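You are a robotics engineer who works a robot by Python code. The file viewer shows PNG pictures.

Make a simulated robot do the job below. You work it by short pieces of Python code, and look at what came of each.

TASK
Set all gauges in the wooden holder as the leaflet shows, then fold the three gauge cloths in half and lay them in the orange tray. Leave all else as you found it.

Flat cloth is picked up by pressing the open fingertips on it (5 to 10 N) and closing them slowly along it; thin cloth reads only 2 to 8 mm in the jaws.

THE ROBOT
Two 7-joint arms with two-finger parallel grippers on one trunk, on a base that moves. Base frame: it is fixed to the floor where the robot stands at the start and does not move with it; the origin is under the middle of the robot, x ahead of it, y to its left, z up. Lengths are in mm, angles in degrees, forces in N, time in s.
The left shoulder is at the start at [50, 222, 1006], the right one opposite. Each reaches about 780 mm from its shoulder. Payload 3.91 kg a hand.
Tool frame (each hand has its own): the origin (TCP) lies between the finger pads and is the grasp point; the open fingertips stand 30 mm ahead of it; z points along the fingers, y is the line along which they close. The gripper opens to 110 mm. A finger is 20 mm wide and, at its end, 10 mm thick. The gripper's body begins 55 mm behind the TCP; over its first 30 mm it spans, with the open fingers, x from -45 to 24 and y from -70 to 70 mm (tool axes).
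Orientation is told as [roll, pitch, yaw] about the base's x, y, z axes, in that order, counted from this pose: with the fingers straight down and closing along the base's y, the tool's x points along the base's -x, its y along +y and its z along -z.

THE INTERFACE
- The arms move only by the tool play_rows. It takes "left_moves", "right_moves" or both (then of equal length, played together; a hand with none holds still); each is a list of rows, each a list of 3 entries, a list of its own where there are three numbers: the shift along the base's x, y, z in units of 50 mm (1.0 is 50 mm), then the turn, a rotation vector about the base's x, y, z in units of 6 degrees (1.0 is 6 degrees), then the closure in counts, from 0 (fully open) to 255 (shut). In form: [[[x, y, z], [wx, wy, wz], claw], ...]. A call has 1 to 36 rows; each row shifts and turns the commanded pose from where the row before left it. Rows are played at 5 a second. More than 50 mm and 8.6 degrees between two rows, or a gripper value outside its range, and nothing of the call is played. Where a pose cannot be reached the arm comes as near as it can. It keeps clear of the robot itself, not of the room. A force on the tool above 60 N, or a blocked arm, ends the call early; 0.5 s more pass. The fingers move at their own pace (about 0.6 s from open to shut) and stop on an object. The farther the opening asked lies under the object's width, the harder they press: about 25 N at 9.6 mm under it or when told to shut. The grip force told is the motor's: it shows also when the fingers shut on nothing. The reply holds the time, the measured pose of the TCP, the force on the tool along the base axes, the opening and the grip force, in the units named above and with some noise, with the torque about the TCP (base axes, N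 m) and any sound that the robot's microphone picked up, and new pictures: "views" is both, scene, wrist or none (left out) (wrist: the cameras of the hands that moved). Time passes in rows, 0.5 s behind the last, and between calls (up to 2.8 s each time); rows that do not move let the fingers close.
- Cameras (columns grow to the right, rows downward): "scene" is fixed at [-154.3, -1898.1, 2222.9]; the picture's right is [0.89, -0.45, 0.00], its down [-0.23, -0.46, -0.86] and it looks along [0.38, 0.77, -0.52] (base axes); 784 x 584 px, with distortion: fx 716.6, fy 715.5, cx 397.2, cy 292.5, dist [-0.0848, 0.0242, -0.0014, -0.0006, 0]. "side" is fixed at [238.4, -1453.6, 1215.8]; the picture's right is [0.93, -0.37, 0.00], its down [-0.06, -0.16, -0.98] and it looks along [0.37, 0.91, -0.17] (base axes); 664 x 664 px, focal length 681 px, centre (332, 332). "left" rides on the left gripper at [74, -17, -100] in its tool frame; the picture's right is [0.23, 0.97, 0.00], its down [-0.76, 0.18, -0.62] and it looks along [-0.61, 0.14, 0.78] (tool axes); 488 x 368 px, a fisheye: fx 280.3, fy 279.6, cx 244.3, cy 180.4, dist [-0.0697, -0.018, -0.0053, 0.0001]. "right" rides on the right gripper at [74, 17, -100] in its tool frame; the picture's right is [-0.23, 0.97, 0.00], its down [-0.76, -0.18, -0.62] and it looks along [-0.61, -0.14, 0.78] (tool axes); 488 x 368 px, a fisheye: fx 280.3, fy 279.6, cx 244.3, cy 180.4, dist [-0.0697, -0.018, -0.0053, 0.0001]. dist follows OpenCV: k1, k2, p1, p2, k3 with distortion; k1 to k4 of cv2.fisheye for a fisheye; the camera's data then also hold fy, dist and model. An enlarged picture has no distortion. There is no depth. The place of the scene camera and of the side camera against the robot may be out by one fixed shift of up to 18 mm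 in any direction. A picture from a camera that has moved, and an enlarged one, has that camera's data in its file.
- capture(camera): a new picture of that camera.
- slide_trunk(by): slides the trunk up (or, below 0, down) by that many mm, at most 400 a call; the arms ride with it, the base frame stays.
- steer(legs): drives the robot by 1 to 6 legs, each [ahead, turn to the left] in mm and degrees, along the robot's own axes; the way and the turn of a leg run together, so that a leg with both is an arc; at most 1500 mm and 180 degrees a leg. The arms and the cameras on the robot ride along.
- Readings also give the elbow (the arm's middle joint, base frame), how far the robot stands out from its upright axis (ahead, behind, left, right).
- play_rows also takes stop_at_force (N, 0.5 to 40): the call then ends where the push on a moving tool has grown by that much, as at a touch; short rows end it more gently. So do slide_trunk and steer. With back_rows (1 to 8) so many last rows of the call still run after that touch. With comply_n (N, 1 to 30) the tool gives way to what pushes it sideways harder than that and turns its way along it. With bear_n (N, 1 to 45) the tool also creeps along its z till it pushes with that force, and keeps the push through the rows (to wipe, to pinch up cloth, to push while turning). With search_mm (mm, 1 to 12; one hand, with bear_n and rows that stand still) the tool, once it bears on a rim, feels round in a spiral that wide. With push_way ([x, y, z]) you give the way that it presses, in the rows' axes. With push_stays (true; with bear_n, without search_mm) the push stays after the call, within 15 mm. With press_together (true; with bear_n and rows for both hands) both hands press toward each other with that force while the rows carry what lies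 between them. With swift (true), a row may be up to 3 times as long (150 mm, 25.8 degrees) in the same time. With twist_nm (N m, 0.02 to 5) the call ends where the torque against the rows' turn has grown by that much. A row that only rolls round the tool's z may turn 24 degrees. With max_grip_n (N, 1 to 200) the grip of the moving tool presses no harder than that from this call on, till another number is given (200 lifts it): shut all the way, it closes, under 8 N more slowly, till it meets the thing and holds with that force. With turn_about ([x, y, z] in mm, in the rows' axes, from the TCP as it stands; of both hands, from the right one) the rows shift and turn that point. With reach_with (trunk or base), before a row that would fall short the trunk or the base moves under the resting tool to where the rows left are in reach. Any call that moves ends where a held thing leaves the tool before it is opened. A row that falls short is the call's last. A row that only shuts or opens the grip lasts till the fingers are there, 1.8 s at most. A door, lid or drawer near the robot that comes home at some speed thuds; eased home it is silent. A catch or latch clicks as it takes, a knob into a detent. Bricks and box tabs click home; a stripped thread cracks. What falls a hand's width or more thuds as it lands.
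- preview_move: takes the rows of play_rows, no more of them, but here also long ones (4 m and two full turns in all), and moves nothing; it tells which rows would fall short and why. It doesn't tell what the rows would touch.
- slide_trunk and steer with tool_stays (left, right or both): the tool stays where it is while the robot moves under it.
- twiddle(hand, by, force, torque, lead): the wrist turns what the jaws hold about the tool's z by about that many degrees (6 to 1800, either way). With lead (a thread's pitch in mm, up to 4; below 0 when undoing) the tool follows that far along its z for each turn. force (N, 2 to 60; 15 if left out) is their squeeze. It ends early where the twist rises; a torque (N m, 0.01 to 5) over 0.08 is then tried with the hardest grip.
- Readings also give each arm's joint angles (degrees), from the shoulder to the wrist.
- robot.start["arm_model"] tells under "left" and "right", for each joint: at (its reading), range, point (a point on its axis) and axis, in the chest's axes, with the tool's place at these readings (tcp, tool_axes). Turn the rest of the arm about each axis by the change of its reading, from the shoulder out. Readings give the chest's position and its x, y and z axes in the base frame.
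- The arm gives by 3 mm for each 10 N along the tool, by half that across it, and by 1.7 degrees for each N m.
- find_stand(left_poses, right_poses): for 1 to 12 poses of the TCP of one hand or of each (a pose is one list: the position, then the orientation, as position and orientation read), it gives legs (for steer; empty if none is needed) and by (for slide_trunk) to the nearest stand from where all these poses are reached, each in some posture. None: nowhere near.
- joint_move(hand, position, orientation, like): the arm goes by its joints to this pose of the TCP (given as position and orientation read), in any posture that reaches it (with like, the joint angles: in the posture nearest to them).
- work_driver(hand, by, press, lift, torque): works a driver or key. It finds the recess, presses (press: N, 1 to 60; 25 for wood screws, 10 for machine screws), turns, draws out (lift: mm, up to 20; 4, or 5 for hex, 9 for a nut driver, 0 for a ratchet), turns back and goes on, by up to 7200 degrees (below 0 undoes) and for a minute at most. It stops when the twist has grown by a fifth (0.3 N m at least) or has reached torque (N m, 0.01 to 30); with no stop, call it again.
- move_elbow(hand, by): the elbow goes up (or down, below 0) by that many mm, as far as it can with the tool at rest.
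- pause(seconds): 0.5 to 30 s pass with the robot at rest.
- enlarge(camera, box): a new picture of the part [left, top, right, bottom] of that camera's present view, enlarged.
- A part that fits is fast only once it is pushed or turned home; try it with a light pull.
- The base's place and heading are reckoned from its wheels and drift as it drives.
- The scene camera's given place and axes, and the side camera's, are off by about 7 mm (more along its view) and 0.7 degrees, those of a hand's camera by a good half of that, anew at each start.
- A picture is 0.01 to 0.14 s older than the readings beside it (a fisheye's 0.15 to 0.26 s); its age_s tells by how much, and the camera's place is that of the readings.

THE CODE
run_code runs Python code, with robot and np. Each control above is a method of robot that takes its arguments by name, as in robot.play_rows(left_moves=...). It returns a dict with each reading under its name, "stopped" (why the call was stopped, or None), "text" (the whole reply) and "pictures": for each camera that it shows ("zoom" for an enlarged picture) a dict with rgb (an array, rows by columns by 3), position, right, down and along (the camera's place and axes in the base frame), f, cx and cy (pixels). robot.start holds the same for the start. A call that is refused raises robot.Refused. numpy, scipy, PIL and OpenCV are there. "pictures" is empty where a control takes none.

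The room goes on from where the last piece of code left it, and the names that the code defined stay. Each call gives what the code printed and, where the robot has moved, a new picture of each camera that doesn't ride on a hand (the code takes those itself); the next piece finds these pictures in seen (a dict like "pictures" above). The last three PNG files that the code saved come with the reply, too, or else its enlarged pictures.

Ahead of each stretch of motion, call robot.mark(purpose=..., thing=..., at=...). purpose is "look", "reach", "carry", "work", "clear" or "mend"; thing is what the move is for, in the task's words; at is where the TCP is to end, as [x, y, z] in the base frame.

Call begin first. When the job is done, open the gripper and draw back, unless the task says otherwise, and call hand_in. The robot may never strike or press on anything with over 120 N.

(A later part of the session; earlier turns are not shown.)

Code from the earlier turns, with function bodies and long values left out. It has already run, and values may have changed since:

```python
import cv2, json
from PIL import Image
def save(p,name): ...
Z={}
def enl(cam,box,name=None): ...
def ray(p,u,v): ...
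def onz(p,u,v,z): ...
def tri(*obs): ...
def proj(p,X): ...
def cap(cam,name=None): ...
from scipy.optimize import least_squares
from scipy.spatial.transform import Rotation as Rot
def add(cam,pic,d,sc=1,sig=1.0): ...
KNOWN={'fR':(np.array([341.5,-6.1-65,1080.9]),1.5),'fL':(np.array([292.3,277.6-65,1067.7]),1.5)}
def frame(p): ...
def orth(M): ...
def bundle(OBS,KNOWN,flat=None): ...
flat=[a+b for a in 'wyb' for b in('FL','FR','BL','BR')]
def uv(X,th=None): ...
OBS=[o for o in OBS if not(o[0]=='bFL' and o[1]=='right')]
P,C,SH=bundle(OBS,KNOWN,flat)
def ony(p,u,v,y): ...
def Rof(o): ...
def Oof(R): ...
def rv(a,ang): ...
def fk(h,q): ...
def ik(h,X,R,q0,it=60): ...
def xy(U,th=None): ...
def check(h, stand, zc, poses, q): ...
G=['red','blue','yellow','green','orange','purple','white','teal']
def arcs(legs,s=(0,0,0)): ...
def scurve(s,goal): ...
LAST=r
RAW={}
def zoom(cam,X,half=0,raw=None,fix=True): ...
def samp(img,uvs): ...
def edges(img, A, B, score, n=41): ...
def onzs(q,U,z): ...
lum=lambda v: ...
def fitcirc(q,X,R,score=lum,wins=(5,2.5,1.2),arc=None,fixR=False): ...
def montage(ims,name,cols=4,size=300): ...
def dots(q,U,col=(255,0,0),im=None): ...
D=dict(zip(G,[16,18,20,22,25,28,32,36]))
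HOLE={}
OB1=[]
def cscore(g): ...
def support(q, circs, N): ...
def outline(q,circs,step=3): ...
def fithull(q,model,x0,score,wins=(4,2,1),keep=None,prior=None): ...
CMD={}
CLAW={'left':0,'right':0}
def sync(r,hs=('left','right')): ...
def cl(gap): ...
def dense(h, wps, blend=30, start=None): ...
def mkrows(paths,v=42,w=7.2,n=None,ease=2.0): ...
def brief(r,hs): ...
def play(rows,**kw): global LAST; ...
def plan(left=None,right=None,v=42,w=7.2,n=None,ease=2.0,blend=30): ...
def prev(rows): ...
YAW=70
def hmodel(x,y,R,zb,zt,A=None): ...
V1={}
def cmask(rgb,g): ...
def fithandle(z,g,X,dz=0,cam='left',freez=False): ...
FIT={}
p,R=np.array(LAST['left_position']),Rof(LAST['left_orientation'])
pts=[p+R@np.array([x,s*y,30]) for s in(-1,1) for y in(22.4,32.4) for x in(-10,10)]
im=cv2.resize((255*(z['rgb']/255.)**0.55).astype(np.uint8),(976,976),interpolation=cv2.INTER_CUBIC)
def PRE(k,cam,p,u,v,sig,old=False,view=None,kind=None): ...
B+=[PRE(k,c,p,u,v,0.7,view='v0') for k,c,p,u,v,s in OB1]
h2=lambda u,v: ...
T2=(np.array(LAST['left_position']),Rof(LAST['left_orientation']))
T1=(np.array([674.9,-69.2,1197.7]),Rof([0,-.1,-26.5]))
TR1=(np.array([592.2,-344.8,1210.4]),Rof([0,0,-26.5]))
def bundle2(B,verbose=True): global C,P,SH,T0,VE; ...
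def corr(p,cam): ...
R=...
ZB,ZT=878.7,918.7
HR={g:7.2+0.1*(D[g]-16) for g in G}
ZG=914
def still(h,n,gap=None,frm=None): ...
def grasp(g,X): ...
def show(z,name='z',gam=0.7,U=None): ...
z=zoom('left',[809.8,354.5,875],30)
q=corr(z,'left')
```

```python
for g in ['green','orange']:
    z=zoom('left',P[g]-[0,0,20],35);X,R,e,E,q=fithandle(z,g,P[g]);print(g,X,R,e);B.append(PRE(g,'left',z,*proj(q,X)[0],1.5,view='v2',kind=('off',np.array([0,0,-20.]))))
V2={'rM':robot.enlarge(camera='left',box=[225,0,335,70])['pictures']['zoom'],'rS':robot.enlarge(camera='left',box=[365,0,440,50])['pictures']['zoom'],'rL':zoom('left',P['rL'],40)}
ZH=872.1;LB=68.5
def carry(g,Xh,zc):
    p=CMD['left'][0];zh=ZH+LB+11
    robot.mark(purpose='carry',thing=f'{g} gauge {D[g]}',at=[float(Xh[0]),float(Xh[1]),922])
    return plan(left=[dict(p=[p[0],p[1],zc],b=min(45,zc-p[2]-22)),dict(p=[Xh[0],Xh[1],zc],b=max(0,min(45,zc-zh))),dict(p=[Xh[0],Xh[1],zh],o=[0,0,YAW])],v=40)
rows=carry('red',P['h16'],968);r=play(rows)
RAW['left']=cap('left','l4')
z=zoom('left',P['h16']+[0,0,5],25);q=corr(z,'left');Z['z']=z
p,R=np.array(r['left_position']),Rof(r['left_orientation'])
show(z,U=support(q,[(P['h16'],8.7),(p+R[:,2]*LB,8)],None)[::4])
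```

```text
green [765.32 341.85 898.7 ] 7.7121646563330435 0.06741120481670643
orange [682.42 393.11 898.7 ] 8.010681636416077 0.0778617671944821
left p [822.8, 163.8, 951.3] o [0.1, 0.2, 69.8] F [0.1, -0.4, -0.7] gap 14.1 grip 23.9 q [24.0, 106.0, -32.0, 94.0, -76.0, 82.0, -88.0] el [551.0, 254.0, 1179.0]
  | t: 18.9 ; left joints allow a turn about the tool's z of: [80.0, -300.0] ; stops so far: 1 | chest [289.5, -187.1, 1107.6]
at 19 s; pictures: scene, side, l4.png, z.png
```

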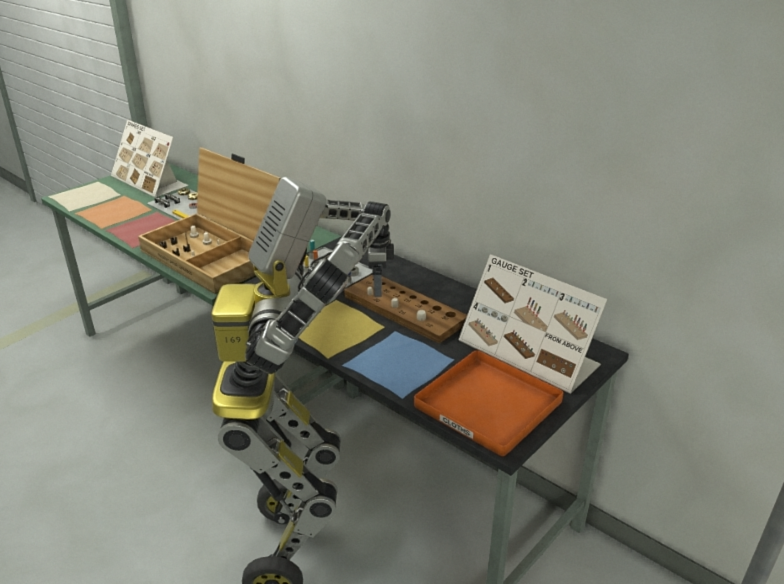

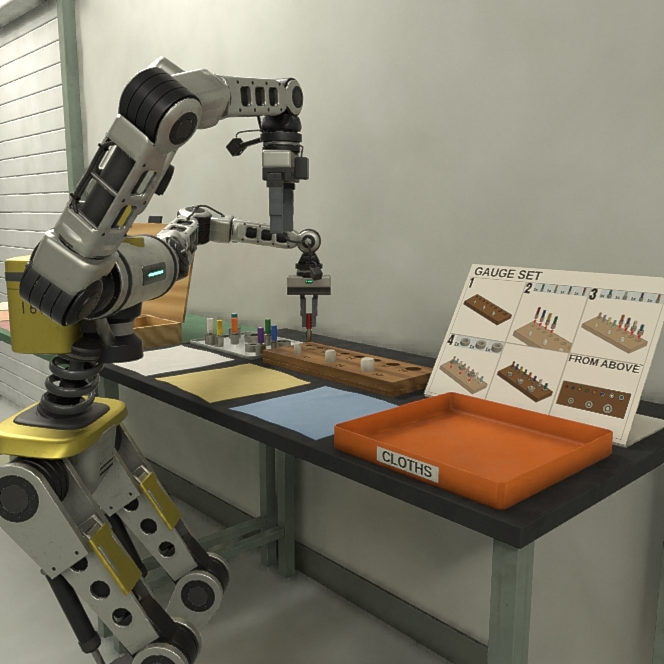

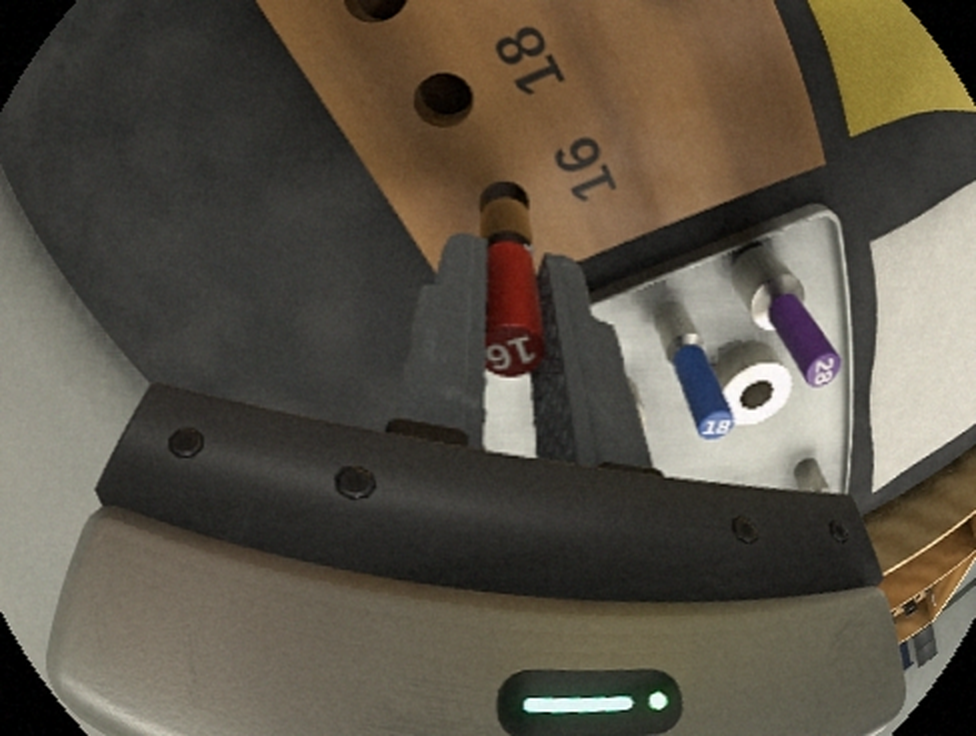

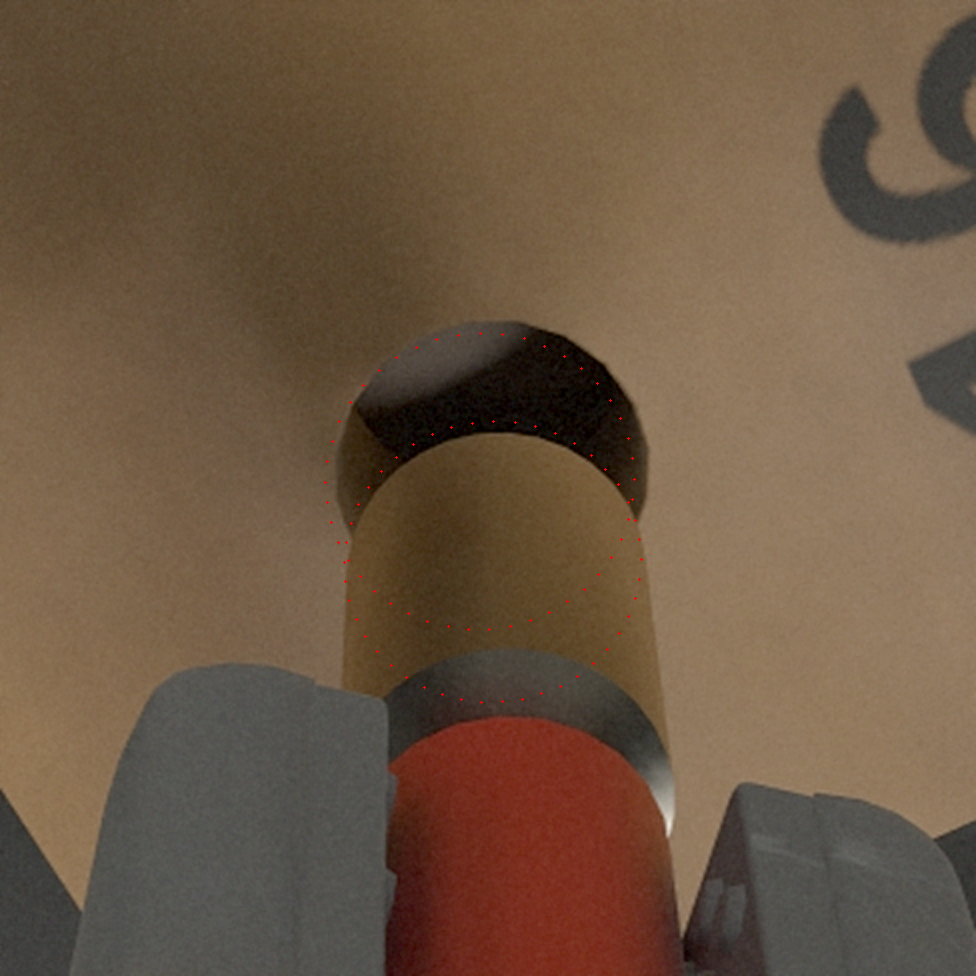

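```python
RAW['side']=seen['side']
T4=(np.array(r['left_position']),Rof(r['left_orientation']))
ims=[]
z18=zoom('left',P['h18'],20);q=corr(z18,'left');X,Rr,e,U=fitcirc(q,P['h18'],9.7,wins=(2.5,1.2));print('h18',X,P['h18'],2*Rr,e);ims.append(dots(q,U));B.append(PRE('h18','left',z18,*proj(q,X)[0],1.5,view='v3'))
q=corr(Z['z'],'left');ca=np.degrees(np.arctan2(*(q['position']-P['h16'])[1::-1]));print(ca)
X,Rr,e,U=fitcirc(q,P['h16'],8.7,wins=(2,1),arc=(ca-95,ca+95));print('h16',X,P['h16'],2*Rr,e);ims.append(dots(q,U));B.append(PRE('h16','left',Z['z'],*proj(q,X)[0],2,view='v3'))
for g in ['blue','purple']:
    z=zoom('left',P[g]-[0,0,20],30);X,R,e,E,q=fithandle(z,g,P[g]);print(g,X,P[g],R,e);ims.append(dots(q,E));B.append(PRE(g,'left',z,*proj(q,X)[0],1.5,view='v3',kind=('off',np.array([0,0,-20.]))))
B.append(PRE('c1','left',Z['l4'],*h2(826,163),0.6,view='v3'))
montage(ims,'m',4,320)
bundle2(B)
for k in ['red','blue','h16','h18']:print(k,P[k])
zs=enl('side',[280,295,340,355],'s_h16');q=corr(zs,'side');p,R=T4
show(zs,'s',U=support(q,[(P['h16'],8.7),(p+R[:,2]*LB,8),(p+R[:,2]*30,15)],None)[::6])
```

```text
h18 [837.82 122.49 872.11] [838.65 122.79 872.11] 19.25493842702648 0.03728606124624534
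-93.33934463988163
h16 [822.39 163.02 872.07] [823.11 163.5  872.07] 17.434917651614036 0.03470956661587721
blue [752.08 234.36 898.7 ] [751.39 236.19 918.71] 7.393586020291727 0.04361890533697111
purple [709.85 213.07 898.7 ] [708.54 214.66 918.69] 8.1994641207908 0.04420678656379748
cost 45.4 n 149 sh [ -2.23 -12.79  -2.46] t0 [-0.81  2.95  0.03] tip [ 9.46  1.15 30.04] z [841.53 872.19 918.6  898.06] [0.96 0.81 0.67 0.85]
left [-5.05  0.2  -0.86 -0.01  0.   -0.53] [0.38 0.53 0.77 0.12 0.12 0.1 ]
right [-4.48 -0.05 11.53 -0.06 -0.4  -0.19] [0.56 0.63 0.96 0.16 0.16 0.11]
  res None left None 2.4
  res None left None 2.7
oleft [ 0.13  0.04  0.09 -0.01 -0.05  0.02]
oright [-0.06 -0.06 -0.07 -0.04  0.03  0.02]
r1 [ 0.02 -0.03  0.03  0.   -0.02 -0.02]
v0 [ 0.12  0.1  -0.04  0.03 -0.02 -0.02]
v1 [-0.26 -0.13 -0.16 -0.06  0.02  0.  ]
v2 [ 0.17  0.09 -0.06  0.   -0.02 -0.01]
v3 [ 0.06 -0.04  1.1   0.03  0.01  0.01]
red [809.44 354.15 918.62]
blue [751.23 235.93 918.58]
h16 [822.53 163.31 872.19]
h18 [838.05 122.52 872.23]
at 19 s; pictures: m.png, s_h16.png, s.png
```

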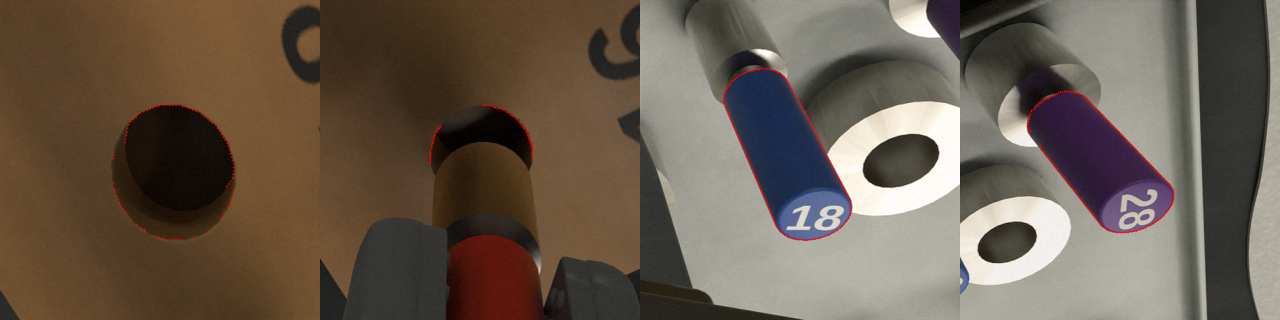

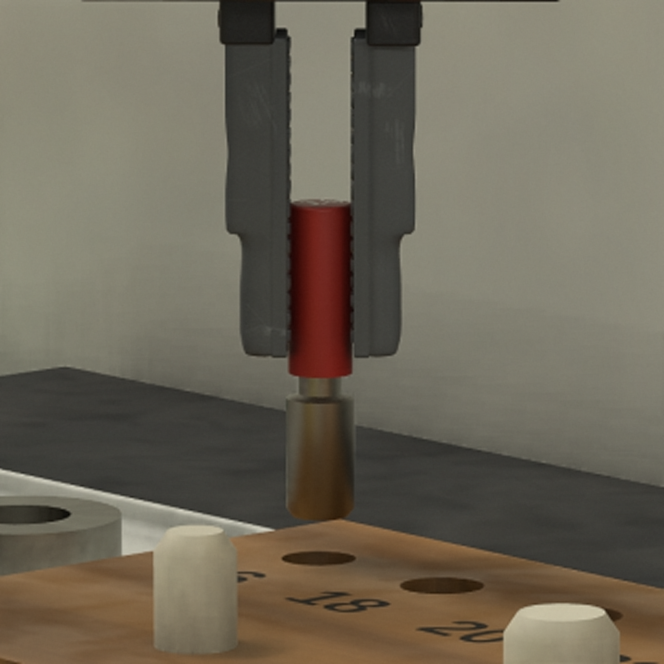

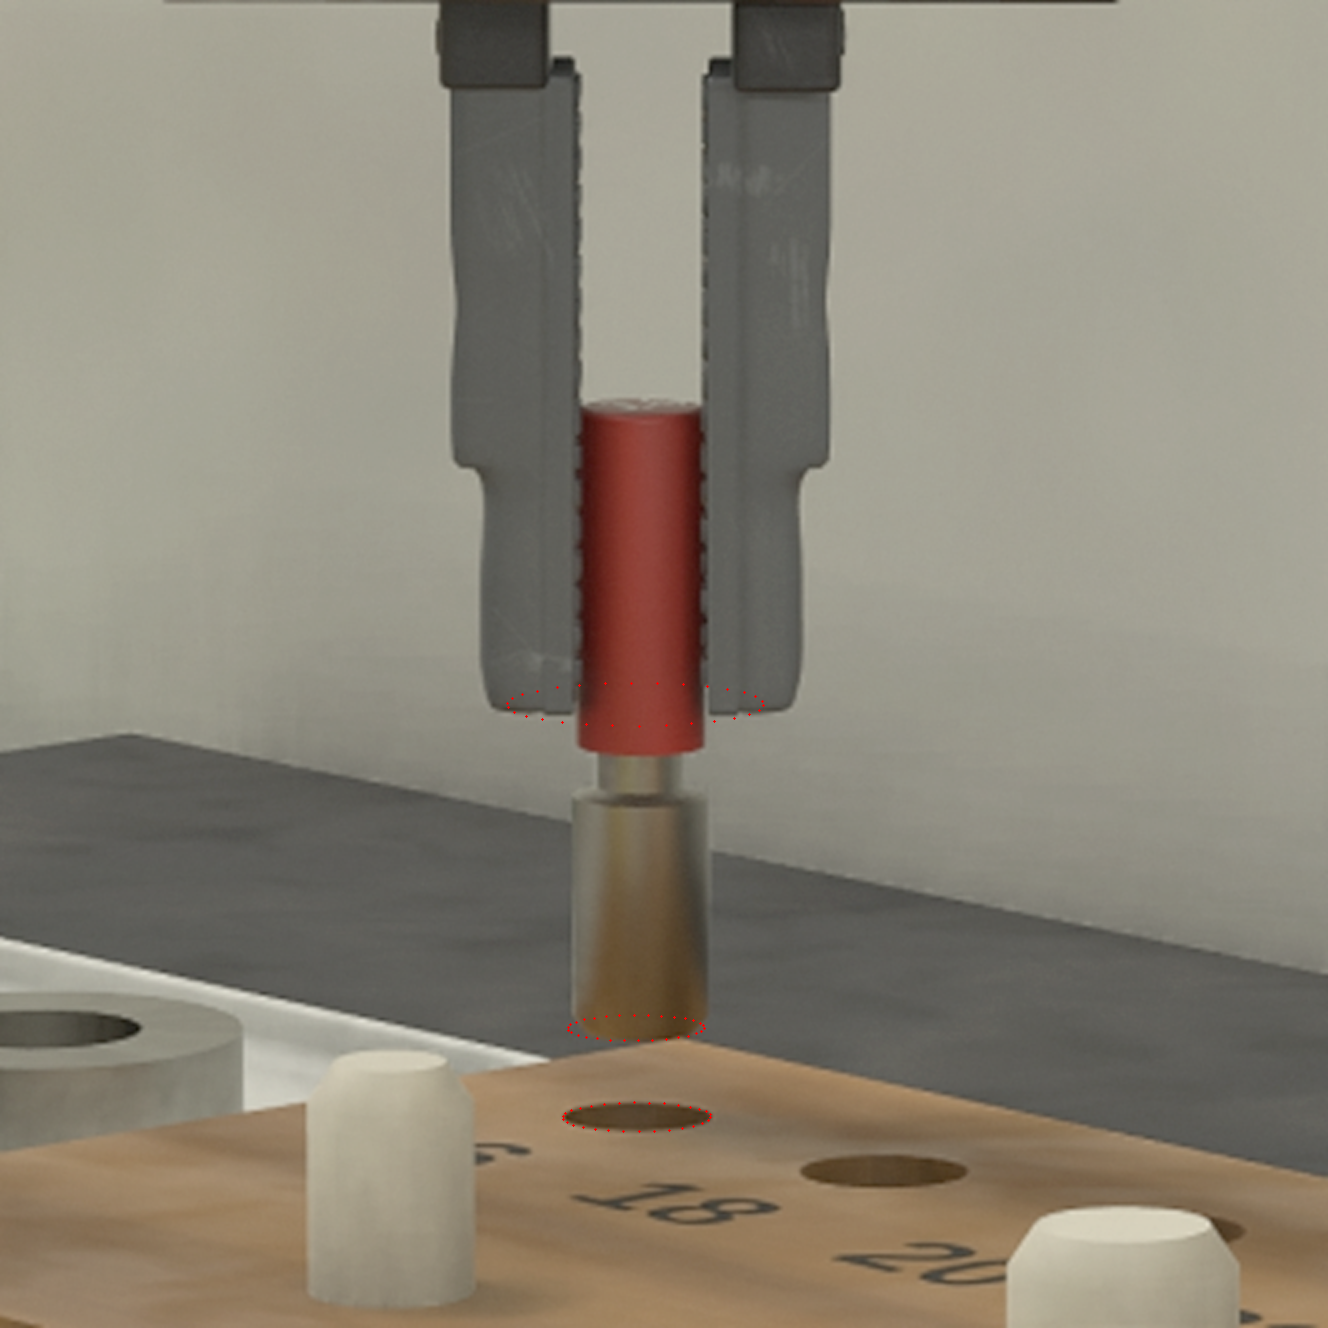

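```python
p=CMD['left'][0]+[-0.45,-0.25,0]
rows=plan(left=[dict(p=[p[0],p[1],p[2]-4],b=1),dict(p=[p[0],p[1],917.5])],v=5,ease=0.01);print(len(rows['left']))
r=play(rows,stop_at_force=6)
zs=enl('side',[280,300,340,360],'s_h16')
```

```text
7
left p [822.5, 163.8, 921.4] o [0.0, 0.1, 69.7] F [0.2, 0.5, 0.1] gap 14.1 grip 23.6 q [23.0, 104.0, -36.0, 94.0, -77.0, 77.0, -88.0] el [555.0, 254.0, 1172.0]
  | t: 21.1 ; left joints allow a turn about the tool's z of: [80.0, -300.0] ; stops so far: 1 ; stopped in row 7 (left hand): the force on the tool changed by as much as was asked; the commanded pose now lies on the row's line, as far along as the tool got | chest [289.4, -187.1, 1107.5]
at 21 s; pictures: scene, side, s_h16.png
```

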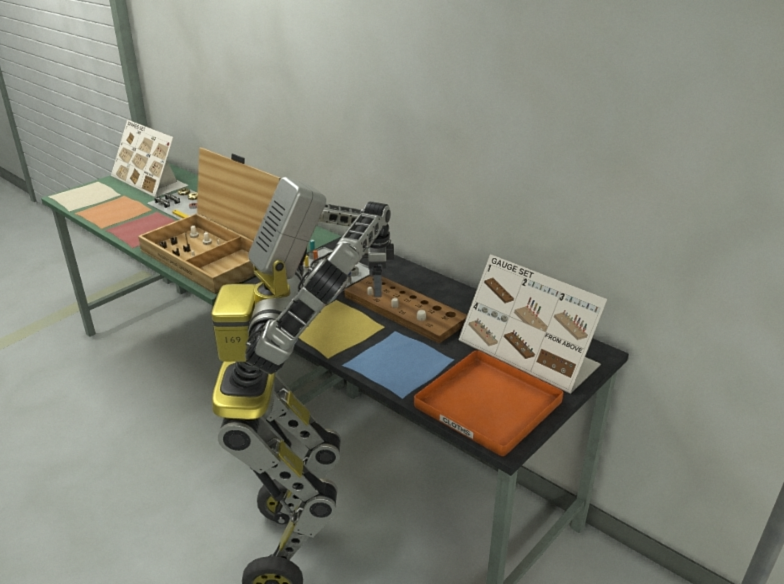

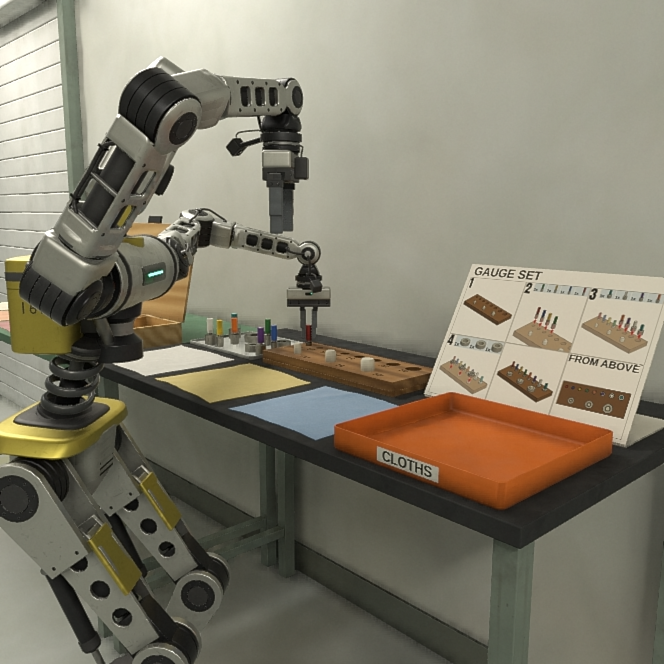

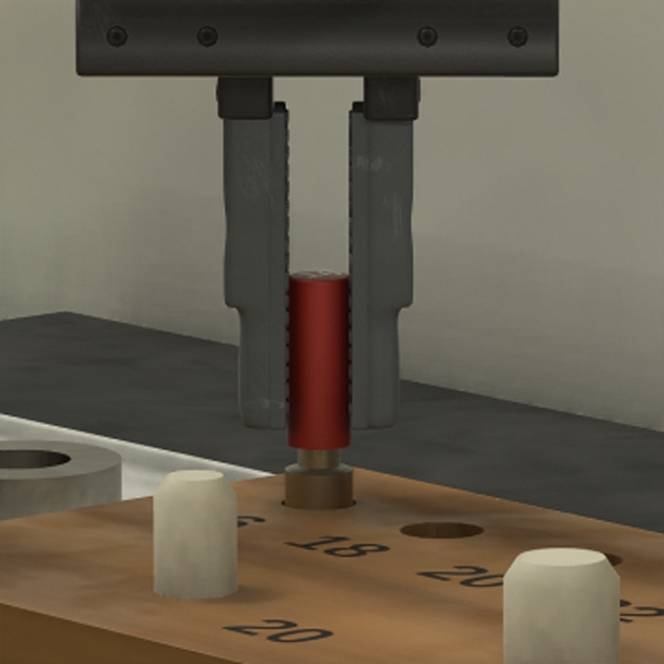

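```python
from scipy.spatial.transform import Slerp
def mkrows(paths,v=44,w=7.5,n=None,acc=16):
    ds=np.max([np.maximum(np.linalg.norm(np.diff(X,axis=0),axis=1),np.degrees((RR[1:]*RR[:-1].inv()).magnitude())*v/w) for X,RR,cc in paths.values()],0)+1e-6
    vm=np.full(len(ds)+1,float(v))
    for X,RR,cc in paths.values():
        t=np.diff(X,axis=0)/ds[:,None];k=np.linalg.norm(np.diff(t,axis=0),axis=1)/ds[1:]+1e-9
        vm[1:-1]=np.minimum(vm[1:-1],np.maximum(np.sqrt(acc/k),min(v,6)))
    vm[0]=vm[-1]=min(v,4)
    for i in range(len(ds)): vm[i+1]=min(vm[i+1],np.sqrt(vm[i]**2+2*acc*ds[i]))
    for i in range(len(ds)-1,-1,-1): vm[i]=min(vm[i],np.sqrt(vm[i+1]**2+2*acc*ds[i]))
    T=np.r_[0,np.cumsum(2*ds/(vm[1:]+vm[:-1]))];N=n or max(1,int(np.ceil(T[-1])));ar=np.arange(len(T));f=np.interp(np.linspace(0,T[-1],N+1),T,ar);out={}
    for h,(X,RR,cc) in paths.items():
        Xs=np.stack([np.interp(f,ar,X[:,k]) for k in range(3)],1);Rr=Slerp(ar,RR)(f);c=np.interp(f,ar,cc)
        out[h]=[[((Xs[j+1]-Xs[j])/50).tolist(),(np.degrees((Rr[j+1]*Rr[j].inv()).as_rotvec())/6).tolist(),float(np.clip(c[j+1],0,255))] for j in range(N)]
    return out
def plan(left=None,right=None,v=44,w=7.5,n=None,acc=16,blend=30):
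    return mkrows({h:dense(h,wp,blend) for h,wp in(('left',left),('right',right)) if wp},v,w,n,acc)
def release(thing,gap,ztop):
    p=CMD['left'][0];robot.mark(purpose='clear',thing=thing,at=[float(p[0]),float(p[1]),float(ztop)])
    pre=[[[0,0,0],[0,0,0],cl(gap)]]*2;CLAW['left']=cl(gap)
    rows=plan(left=[dict(p=[p[0],p[1],ztop])],v=30);rows['left']=pre+rows['left'];return play(rows)
def reach(g,X,zc=980,o=None):
    robot.mark(purpose='reach',thing=f'{g} gauge {D[g]}',at=[float(X[0]),float(X[1]),ZG]);p=CMD['left'][0]
    d=np.array(X[:2])-p[:2];mid=p[:2]+d*0.4
    rows=plan(left=[dict(p=[*mid,zc],b=100),dict(p=[X[0],X[1],zc],b=zc-954,o=o or [0,0,YAW],gap=2*HR[g]+26),dict(p=[X[0],X[1],945],gap=2*HR[g]+26,b=0),dict(p=[X[0],X[1],ZG],gap=2*HR[g]+16)])
    rows['left']+=[[[0,0,0],[0,0,0],cl(x)] for x in(2*HR[g]+10,2*HR[g]+3,2*HR[g]-4,2*HR[g]-11,2*HR[g]-11)]
    return rows
release('red gauge 16',36,966)
RAW['left']=cap('left')
X,R,e,E,q=fithandle(zoom('left',P['blue']-[0,0,20],30),'blue',P['blue']);print(X,P['blue'])
r=play(reach('blue',[751.4,235.3]))
RAW['left']=cap('left','l3')
```

```text
left p [822.1, 163.6, 966.0] o [-0.1, 0.1, 69.7] F [1.9, -0.1, -0.8] gap 36.1 grip 0.1 q [24.0, 106.0, -30.0, 94.0, -75.0, 84.0, -88.0] el [549.0, 254.0, 1183.0]
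  | t: 22.8 ; left joints allow a turn about the tool's z of: [80.0, -290.0] ; stops so far: 1 | chest [289.4, -187.1, 1107.6]
[751.17 235.87 898.7 ] [751.23 235.93 918.58]
left p [750.9, 235.3, 913.8] o [0.0, -0.1, 70.1] F [-0.5, -0.4, 0.0] gap 14.6 grip 22.7 q [37.0, 120.0, -63.0, 102.0, -69.0, 65.0, -100.0] el [487.0, 260.0, 1220.0]
  | t: 26.1 ; left joints allow a turn about the tool's z of: [70.0, -320.0] ; stops so far: 1 | chest [289.4, -187.1, 1107.6]
at 26 s; pictures: scene, side, l3.png
```

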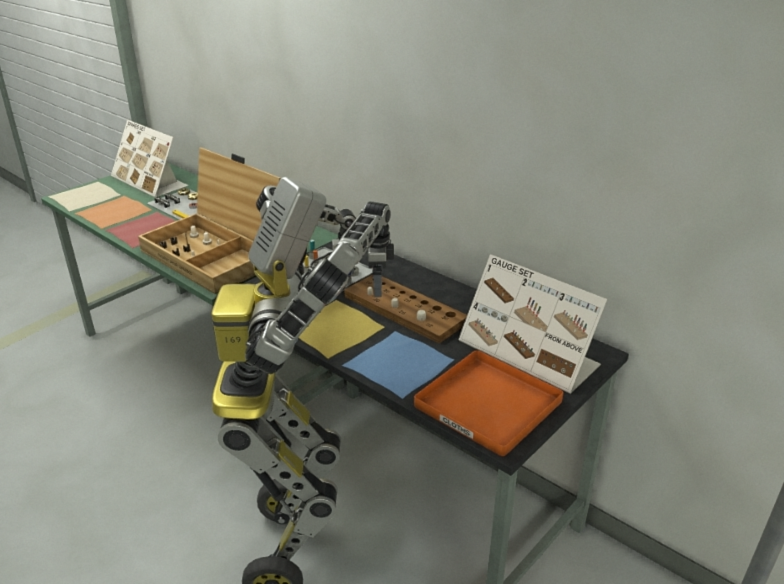

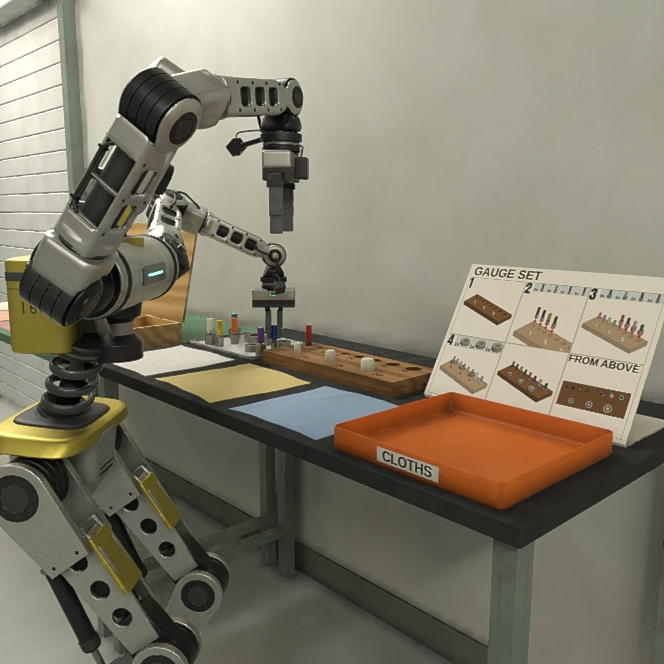

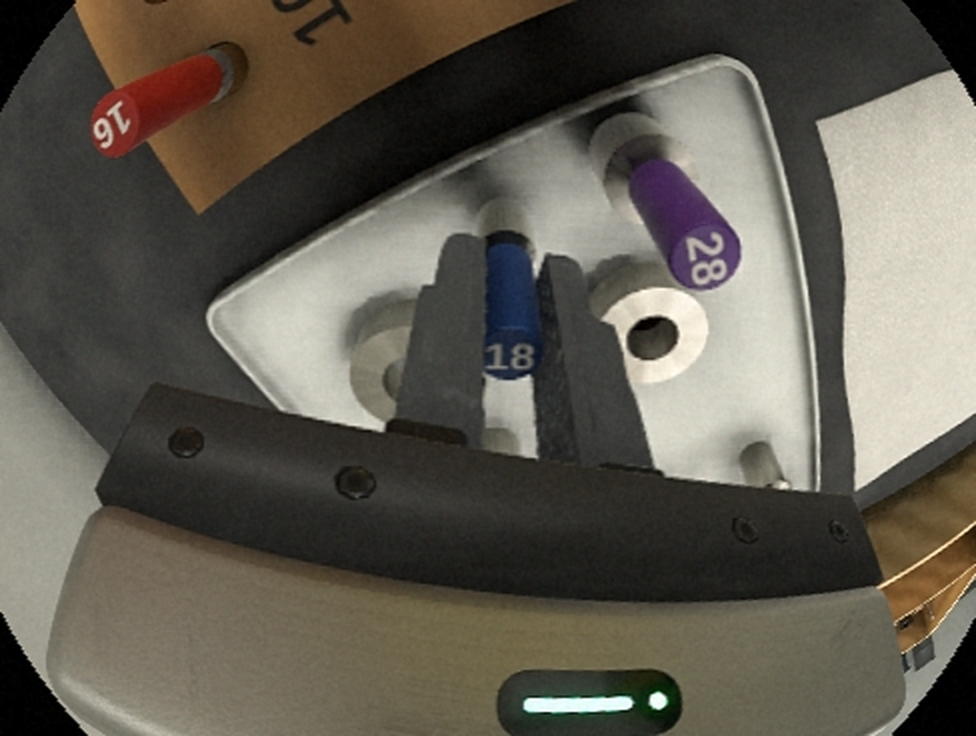

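```python
STAND={g:(P[g][0],P[g][1],918.7) for g in G};STAND['red']=(P['h16'][0],P['h16'][1],926.3)
def clearance(rows,g,start=None):
    p=(start if start is not None else CMD['left'][0]).copy();pts=[p.copy()]
    for a,b,c in rows['left']: p=p+np.array(a)*50;pts.append(p.copy())
    pts=np.array(pts);t=np.linspace(0,len(pts)-1,300);X=np.stack([np.interp(t,np.arange(len(pts)),pts[:,k]) for k in range(3)],1);out={}
    for k,(x,y,zt) in STAND.items():
        if k==g: continue
        dh=np.hypot(X[:,0]-x,X[:,1]-y);zb=X[:,2]-LB
        out[k]=np.minimum(np.hypot(np.maximum(dh-D[g]/2-HR[k],0),np.maximum(zb-zt,0)),np.hypot(np.maximum(dh-D[g]/2-D[k]/2,0),np.maximum(zb-zt+45,0))).min()
    for k in('p20','p26','p32'):
        dh=np.hypot(X[:,0]-P[k][0],X[:,1]-P[k][1]);out[k]=np.hypot(np.maximum(dh-D[g]/2-int(k[1:])/2,0),np.maximum(X[:,2]-LB-898,0)).min()
    print('clearance',{k:round(float(v)) for k,v in out.items() if v<40});return min(out.values())
def carry(g,Xh,zc,via=None):
    p=CMD['left'][0];zh=ZH+LB+11
    robot.mark(purpose='carry',thing=f'{g} gauge {D[g]}',at=[float(Xh[0]),float(Xh[1]),921.5])
    w=[dict(p=[p[0],p[1],zc],b=min(45,zc-p[2]-25))]+[dict(p=[*v,zc],b=80) for v in via or []]+[dict(p=[Xh[0],Xh[1],zc],b=max(0,min(40,zc-zh))),dict(p=[Xh[0],Xh[1],zh],o=[0,0,YAW])]
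    rows=plan(left=w);c=clearance(rows,g);assert c>10,c
    return rows
def align(g):
    d=D[g];Xh=P['h%d'%d];RAW['left']=cap('left');RAW['side']=cap('side')
    p,R=np.array(LAST['left_position']),Rof(LAST['left_orientation'])
    z=zoom('left',Xh+[0,0,5],d/2+14);q=corr(z,'left');ca=np.degrees(np.arctan2(*(q['position']-Xh)[1::-1]))
    X,Rr,e,U=fitcirc(q,[Xh[0],Xh[1],ZH],d/2+.68,score=None,wins=(2,1,.6),arc=(ca-88,ca+88),fixR=True)
    b=p+R[:,2]*(LB-1.3)
    Y,R2,e2,U2=fitcirc(q,b,d/2,score=None,wins=(2,1,.6),arc=(ca-80,ca+80),fixR=True)
    dl=(X-Y)[:2];print('hole',X,Xh,round(e,2),'plug',Y,b,round(e2,2),'shift',dl,'tool xy',R[:2,:2].T@dl)
    zs=zoom('side',Xh+[0,0,25],30);qs=corr(zs,'side')
    a=dots(q,np.vstack([U,U2]),im=(255*(q['rgb']/255.)**.7).astype(np.uint8));montage([a,zs['rgb']],'m',2,664)
    return dl
r=play(carry('blue',P['h18'],1012));dl=align('blue')
```

```text
clearance {'red': 14, 'purple': 25}
left p [837.6, 121.8, 950.9] o [0.0, -0.1, 70.0] F [-0.6, -0.1, -1.3] gap 14.6 grip 23.6 q [2.0, 104.0, -10.0, 95.0, -76.0, 82.0, -81.0] el [577.0, 241.0, 1179.0]
  | t: 28.8 ; left joints allow a turn about the tool's z of: [90.0, -280.0] ; stops so far: 1 | chest [289.5, -187.1, 1107.6]
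hole [837.92 122.32 872.1 ] [838.05 122.52 872.23] 0.04 plug [837.8 122.5 883.7] [837.64 121.91 883.7 ] 0.01 shift [ 0.12 -0.18] tool xy [ 0.13 -0.18]
at 29 s; pictures: scene, side, m.png
```

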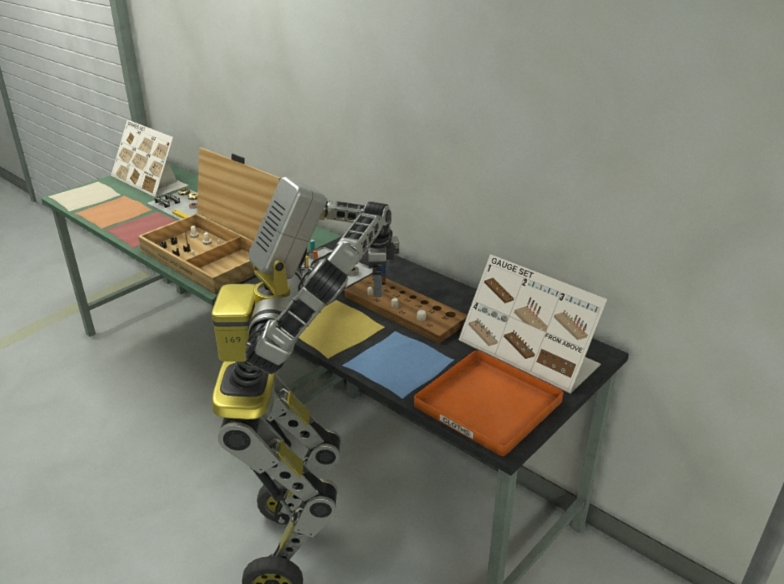

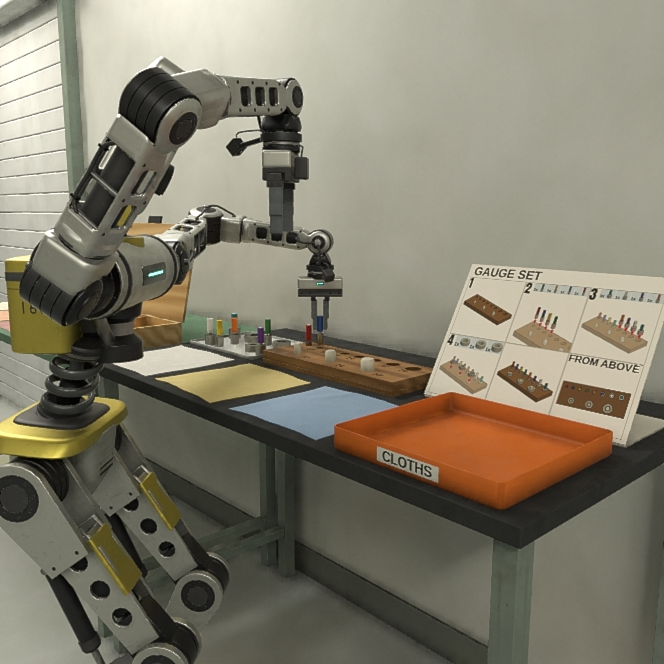

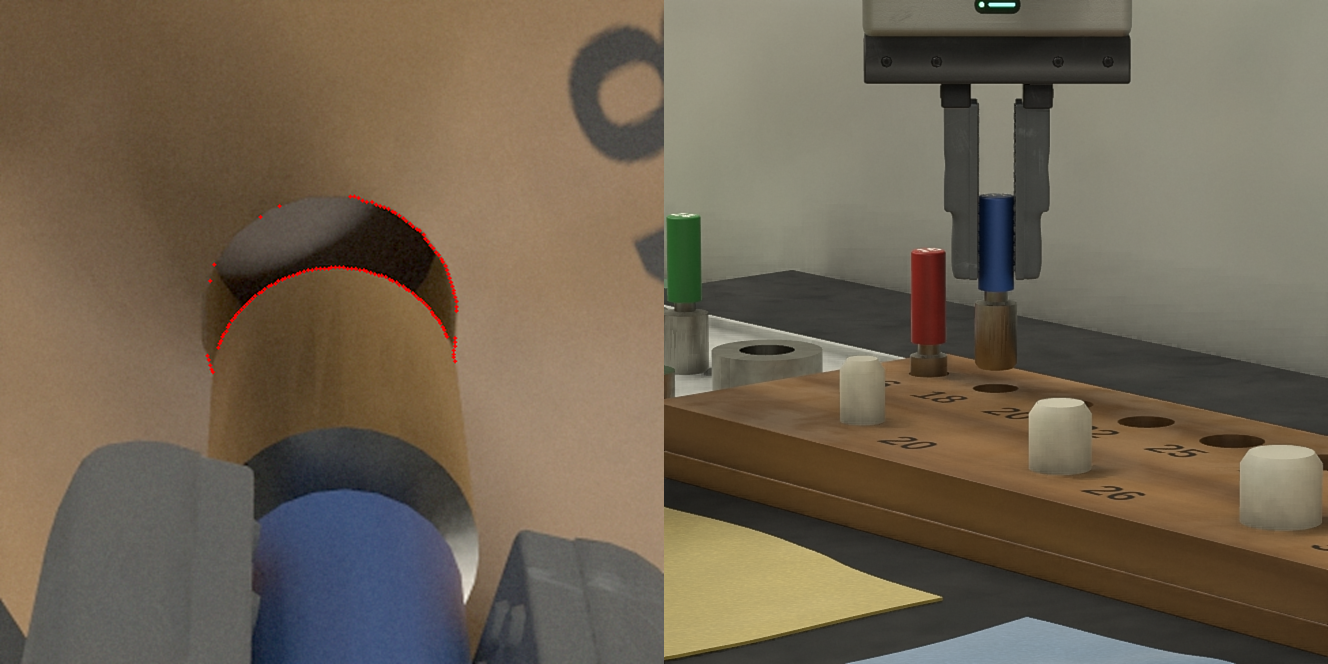

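```python
def insert(g,dl):
    p=CMD['left'][0]+[dl[0],dl[1],0]
    rows=plan(left=[dict(p=[p[0],p[1],p[2]-4],b=1),dict(p=[p[0],p[1],918.5])],v=5,acc=50)
    r=play(rows,stop_at_force=6);ok=r['left_position'][2]<922.8
    if ok: STAND[g]=(P['h%d'%D[g]][0],P['h%d'%D[g]][1],926.3)
    return ok
assert insert('blue',dl)
release('blue gauge 18',36,966)
print(P['yellow'])
rows=reach('yellow',P['yellow'],985);assert 'every row' in prev(rows)['text']
r=play(rows);RAW['left']=cap('left','l3')
```

```text
left p [838.1, 121.9, 922.0] o [-0.1, -0.2, 70.0] F [0.3, -1.6, -0.2] gap 14.6 grip 24.0 q [0.0, 102.0, -11.0, 95.0, -79.0, 78.0, -81.0] el [581.0, 242.0, 1166.0]
  | t: 31.0 ; left joints allow a turn about the tool's z of: [90.0, -290.0] ; stops so far: 1 ; stopped in row 7 (left hand): the force on the tool changed by as much as was asked; the commanded pose now lies on the row's line, as far along as the tool got | chest [289.4, -187.1, 1107.5]
left p [837.9, 121.9, 965.5] o [-0.1, -0.2, 70.0] F [0.7, -0.1, -1.2] gap 35.5 grip 0.1 q [3.0, 105.0, -9.0, 94.0, -75.0, 83.0, -82.0] el [576.0, 240.0, 1185.0]
  | t: 32.6 ; left joints allow a turn about the tool's z of: [90.0, -280.0] ; stops so far: 1 | chest [289.4, -187.1, 1107.6]
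[635.31 369.72 918.63]
18 rows: every row is in reach
left p [635.2, 369.5, 912.9] o [0.3, 0.1, 70.2] F [0.4, 0.0, 0.0] gap 14.8 grip 25.2 q [53.0, 134.0, -89.0, 93.0, -64.0, 64.0, -130.0] el [397.0, 262.0, 1224.0]
  | t: 36.7 ; left joints allow a turn about the tool's z of: [40.0, -360.0] ; stops so far: 1 | chest [289.4, -187.0, 1107.6]
at 37 s; pictures: scene, side, l3.png
```

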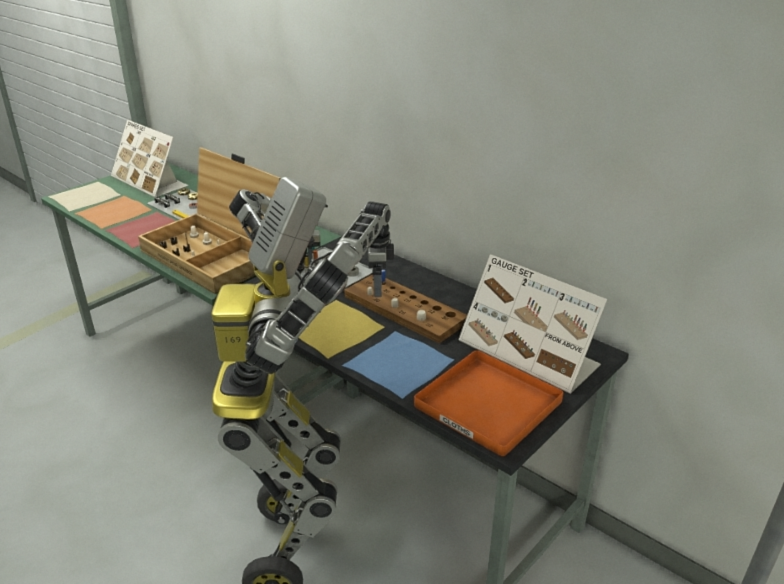

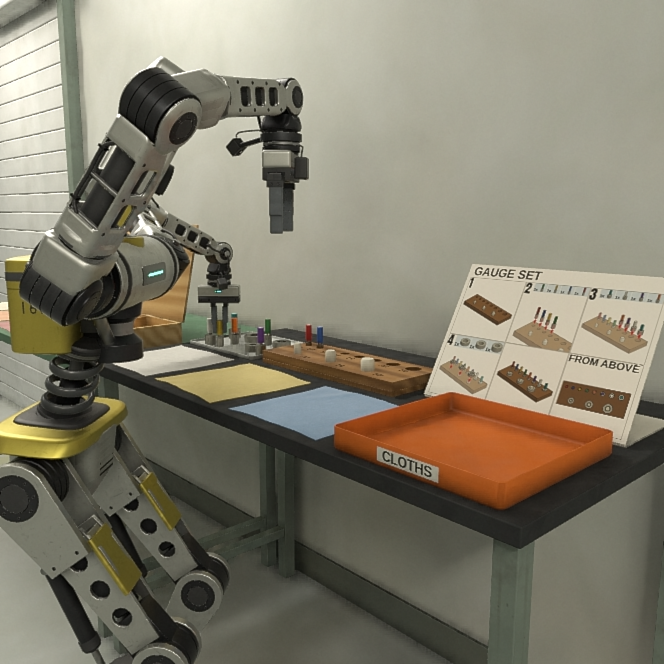

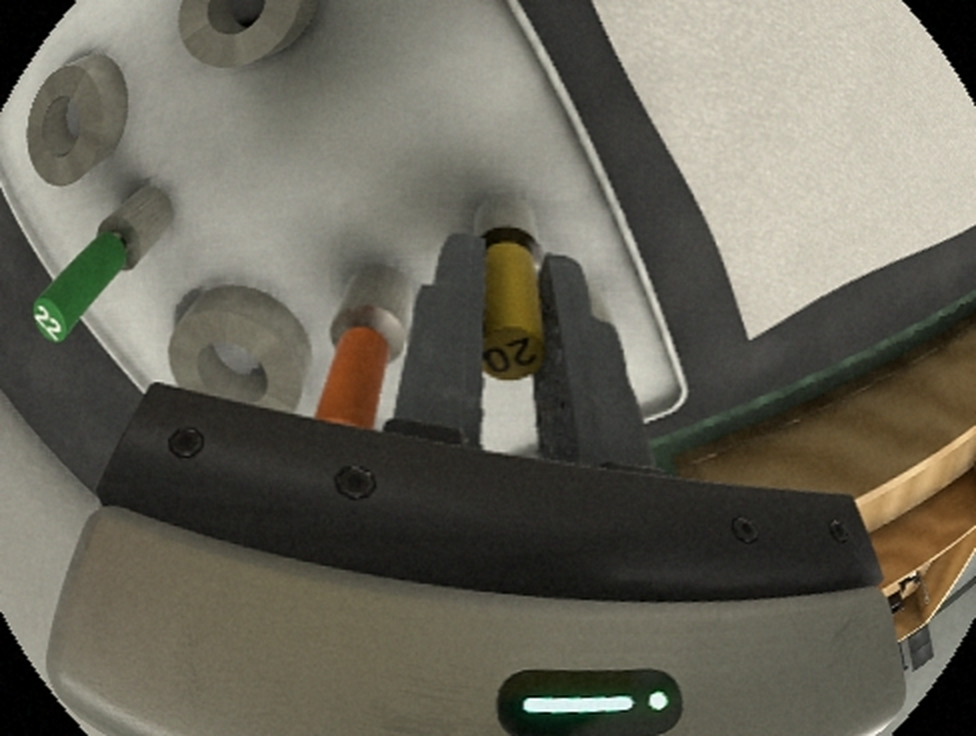

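```python
def setLB(r):
    global LB
    assert 13<r['left_finger_gap']<19 and r['left_grip_force']>18
    LB=r['left_position'][2]-844.9
setLB(r)
r=play(carry('yellow',P['h20'],1012));dl=align('yellow')
```

```text
clearance {'red': 19, 'blue': 15, 'orange': 30, 'purple': 30, 'white': 17}
left p [854.5, 79.6, 949.8] o [0.3, 0.1, 70.2] F [0.0, -0.5, -1.4] gap 14.8 grip 24.9 q [-19.0, 116.0, 1.0, 93.0, -64.0, 71.0, -80.0] el [608.0, 200.0, 1226.0]
  | t: 40.3 ; left joints allow a turn about the tool's z of: [90.0, -280.0] ; stops so far: 1 | chest [289.4, -187.1, 1107.6]
hole [853.78  79.08 872.1 ] [854.28  79.95 872.21] 0.04 plug [854.25  79.85 883.1 ] [854.13  79.61 883.1 ] 0.01 shift [-0.47 -0.77] tool xy [0.88 0.19]
at 40 s; pictures: scene, side, m.png
```

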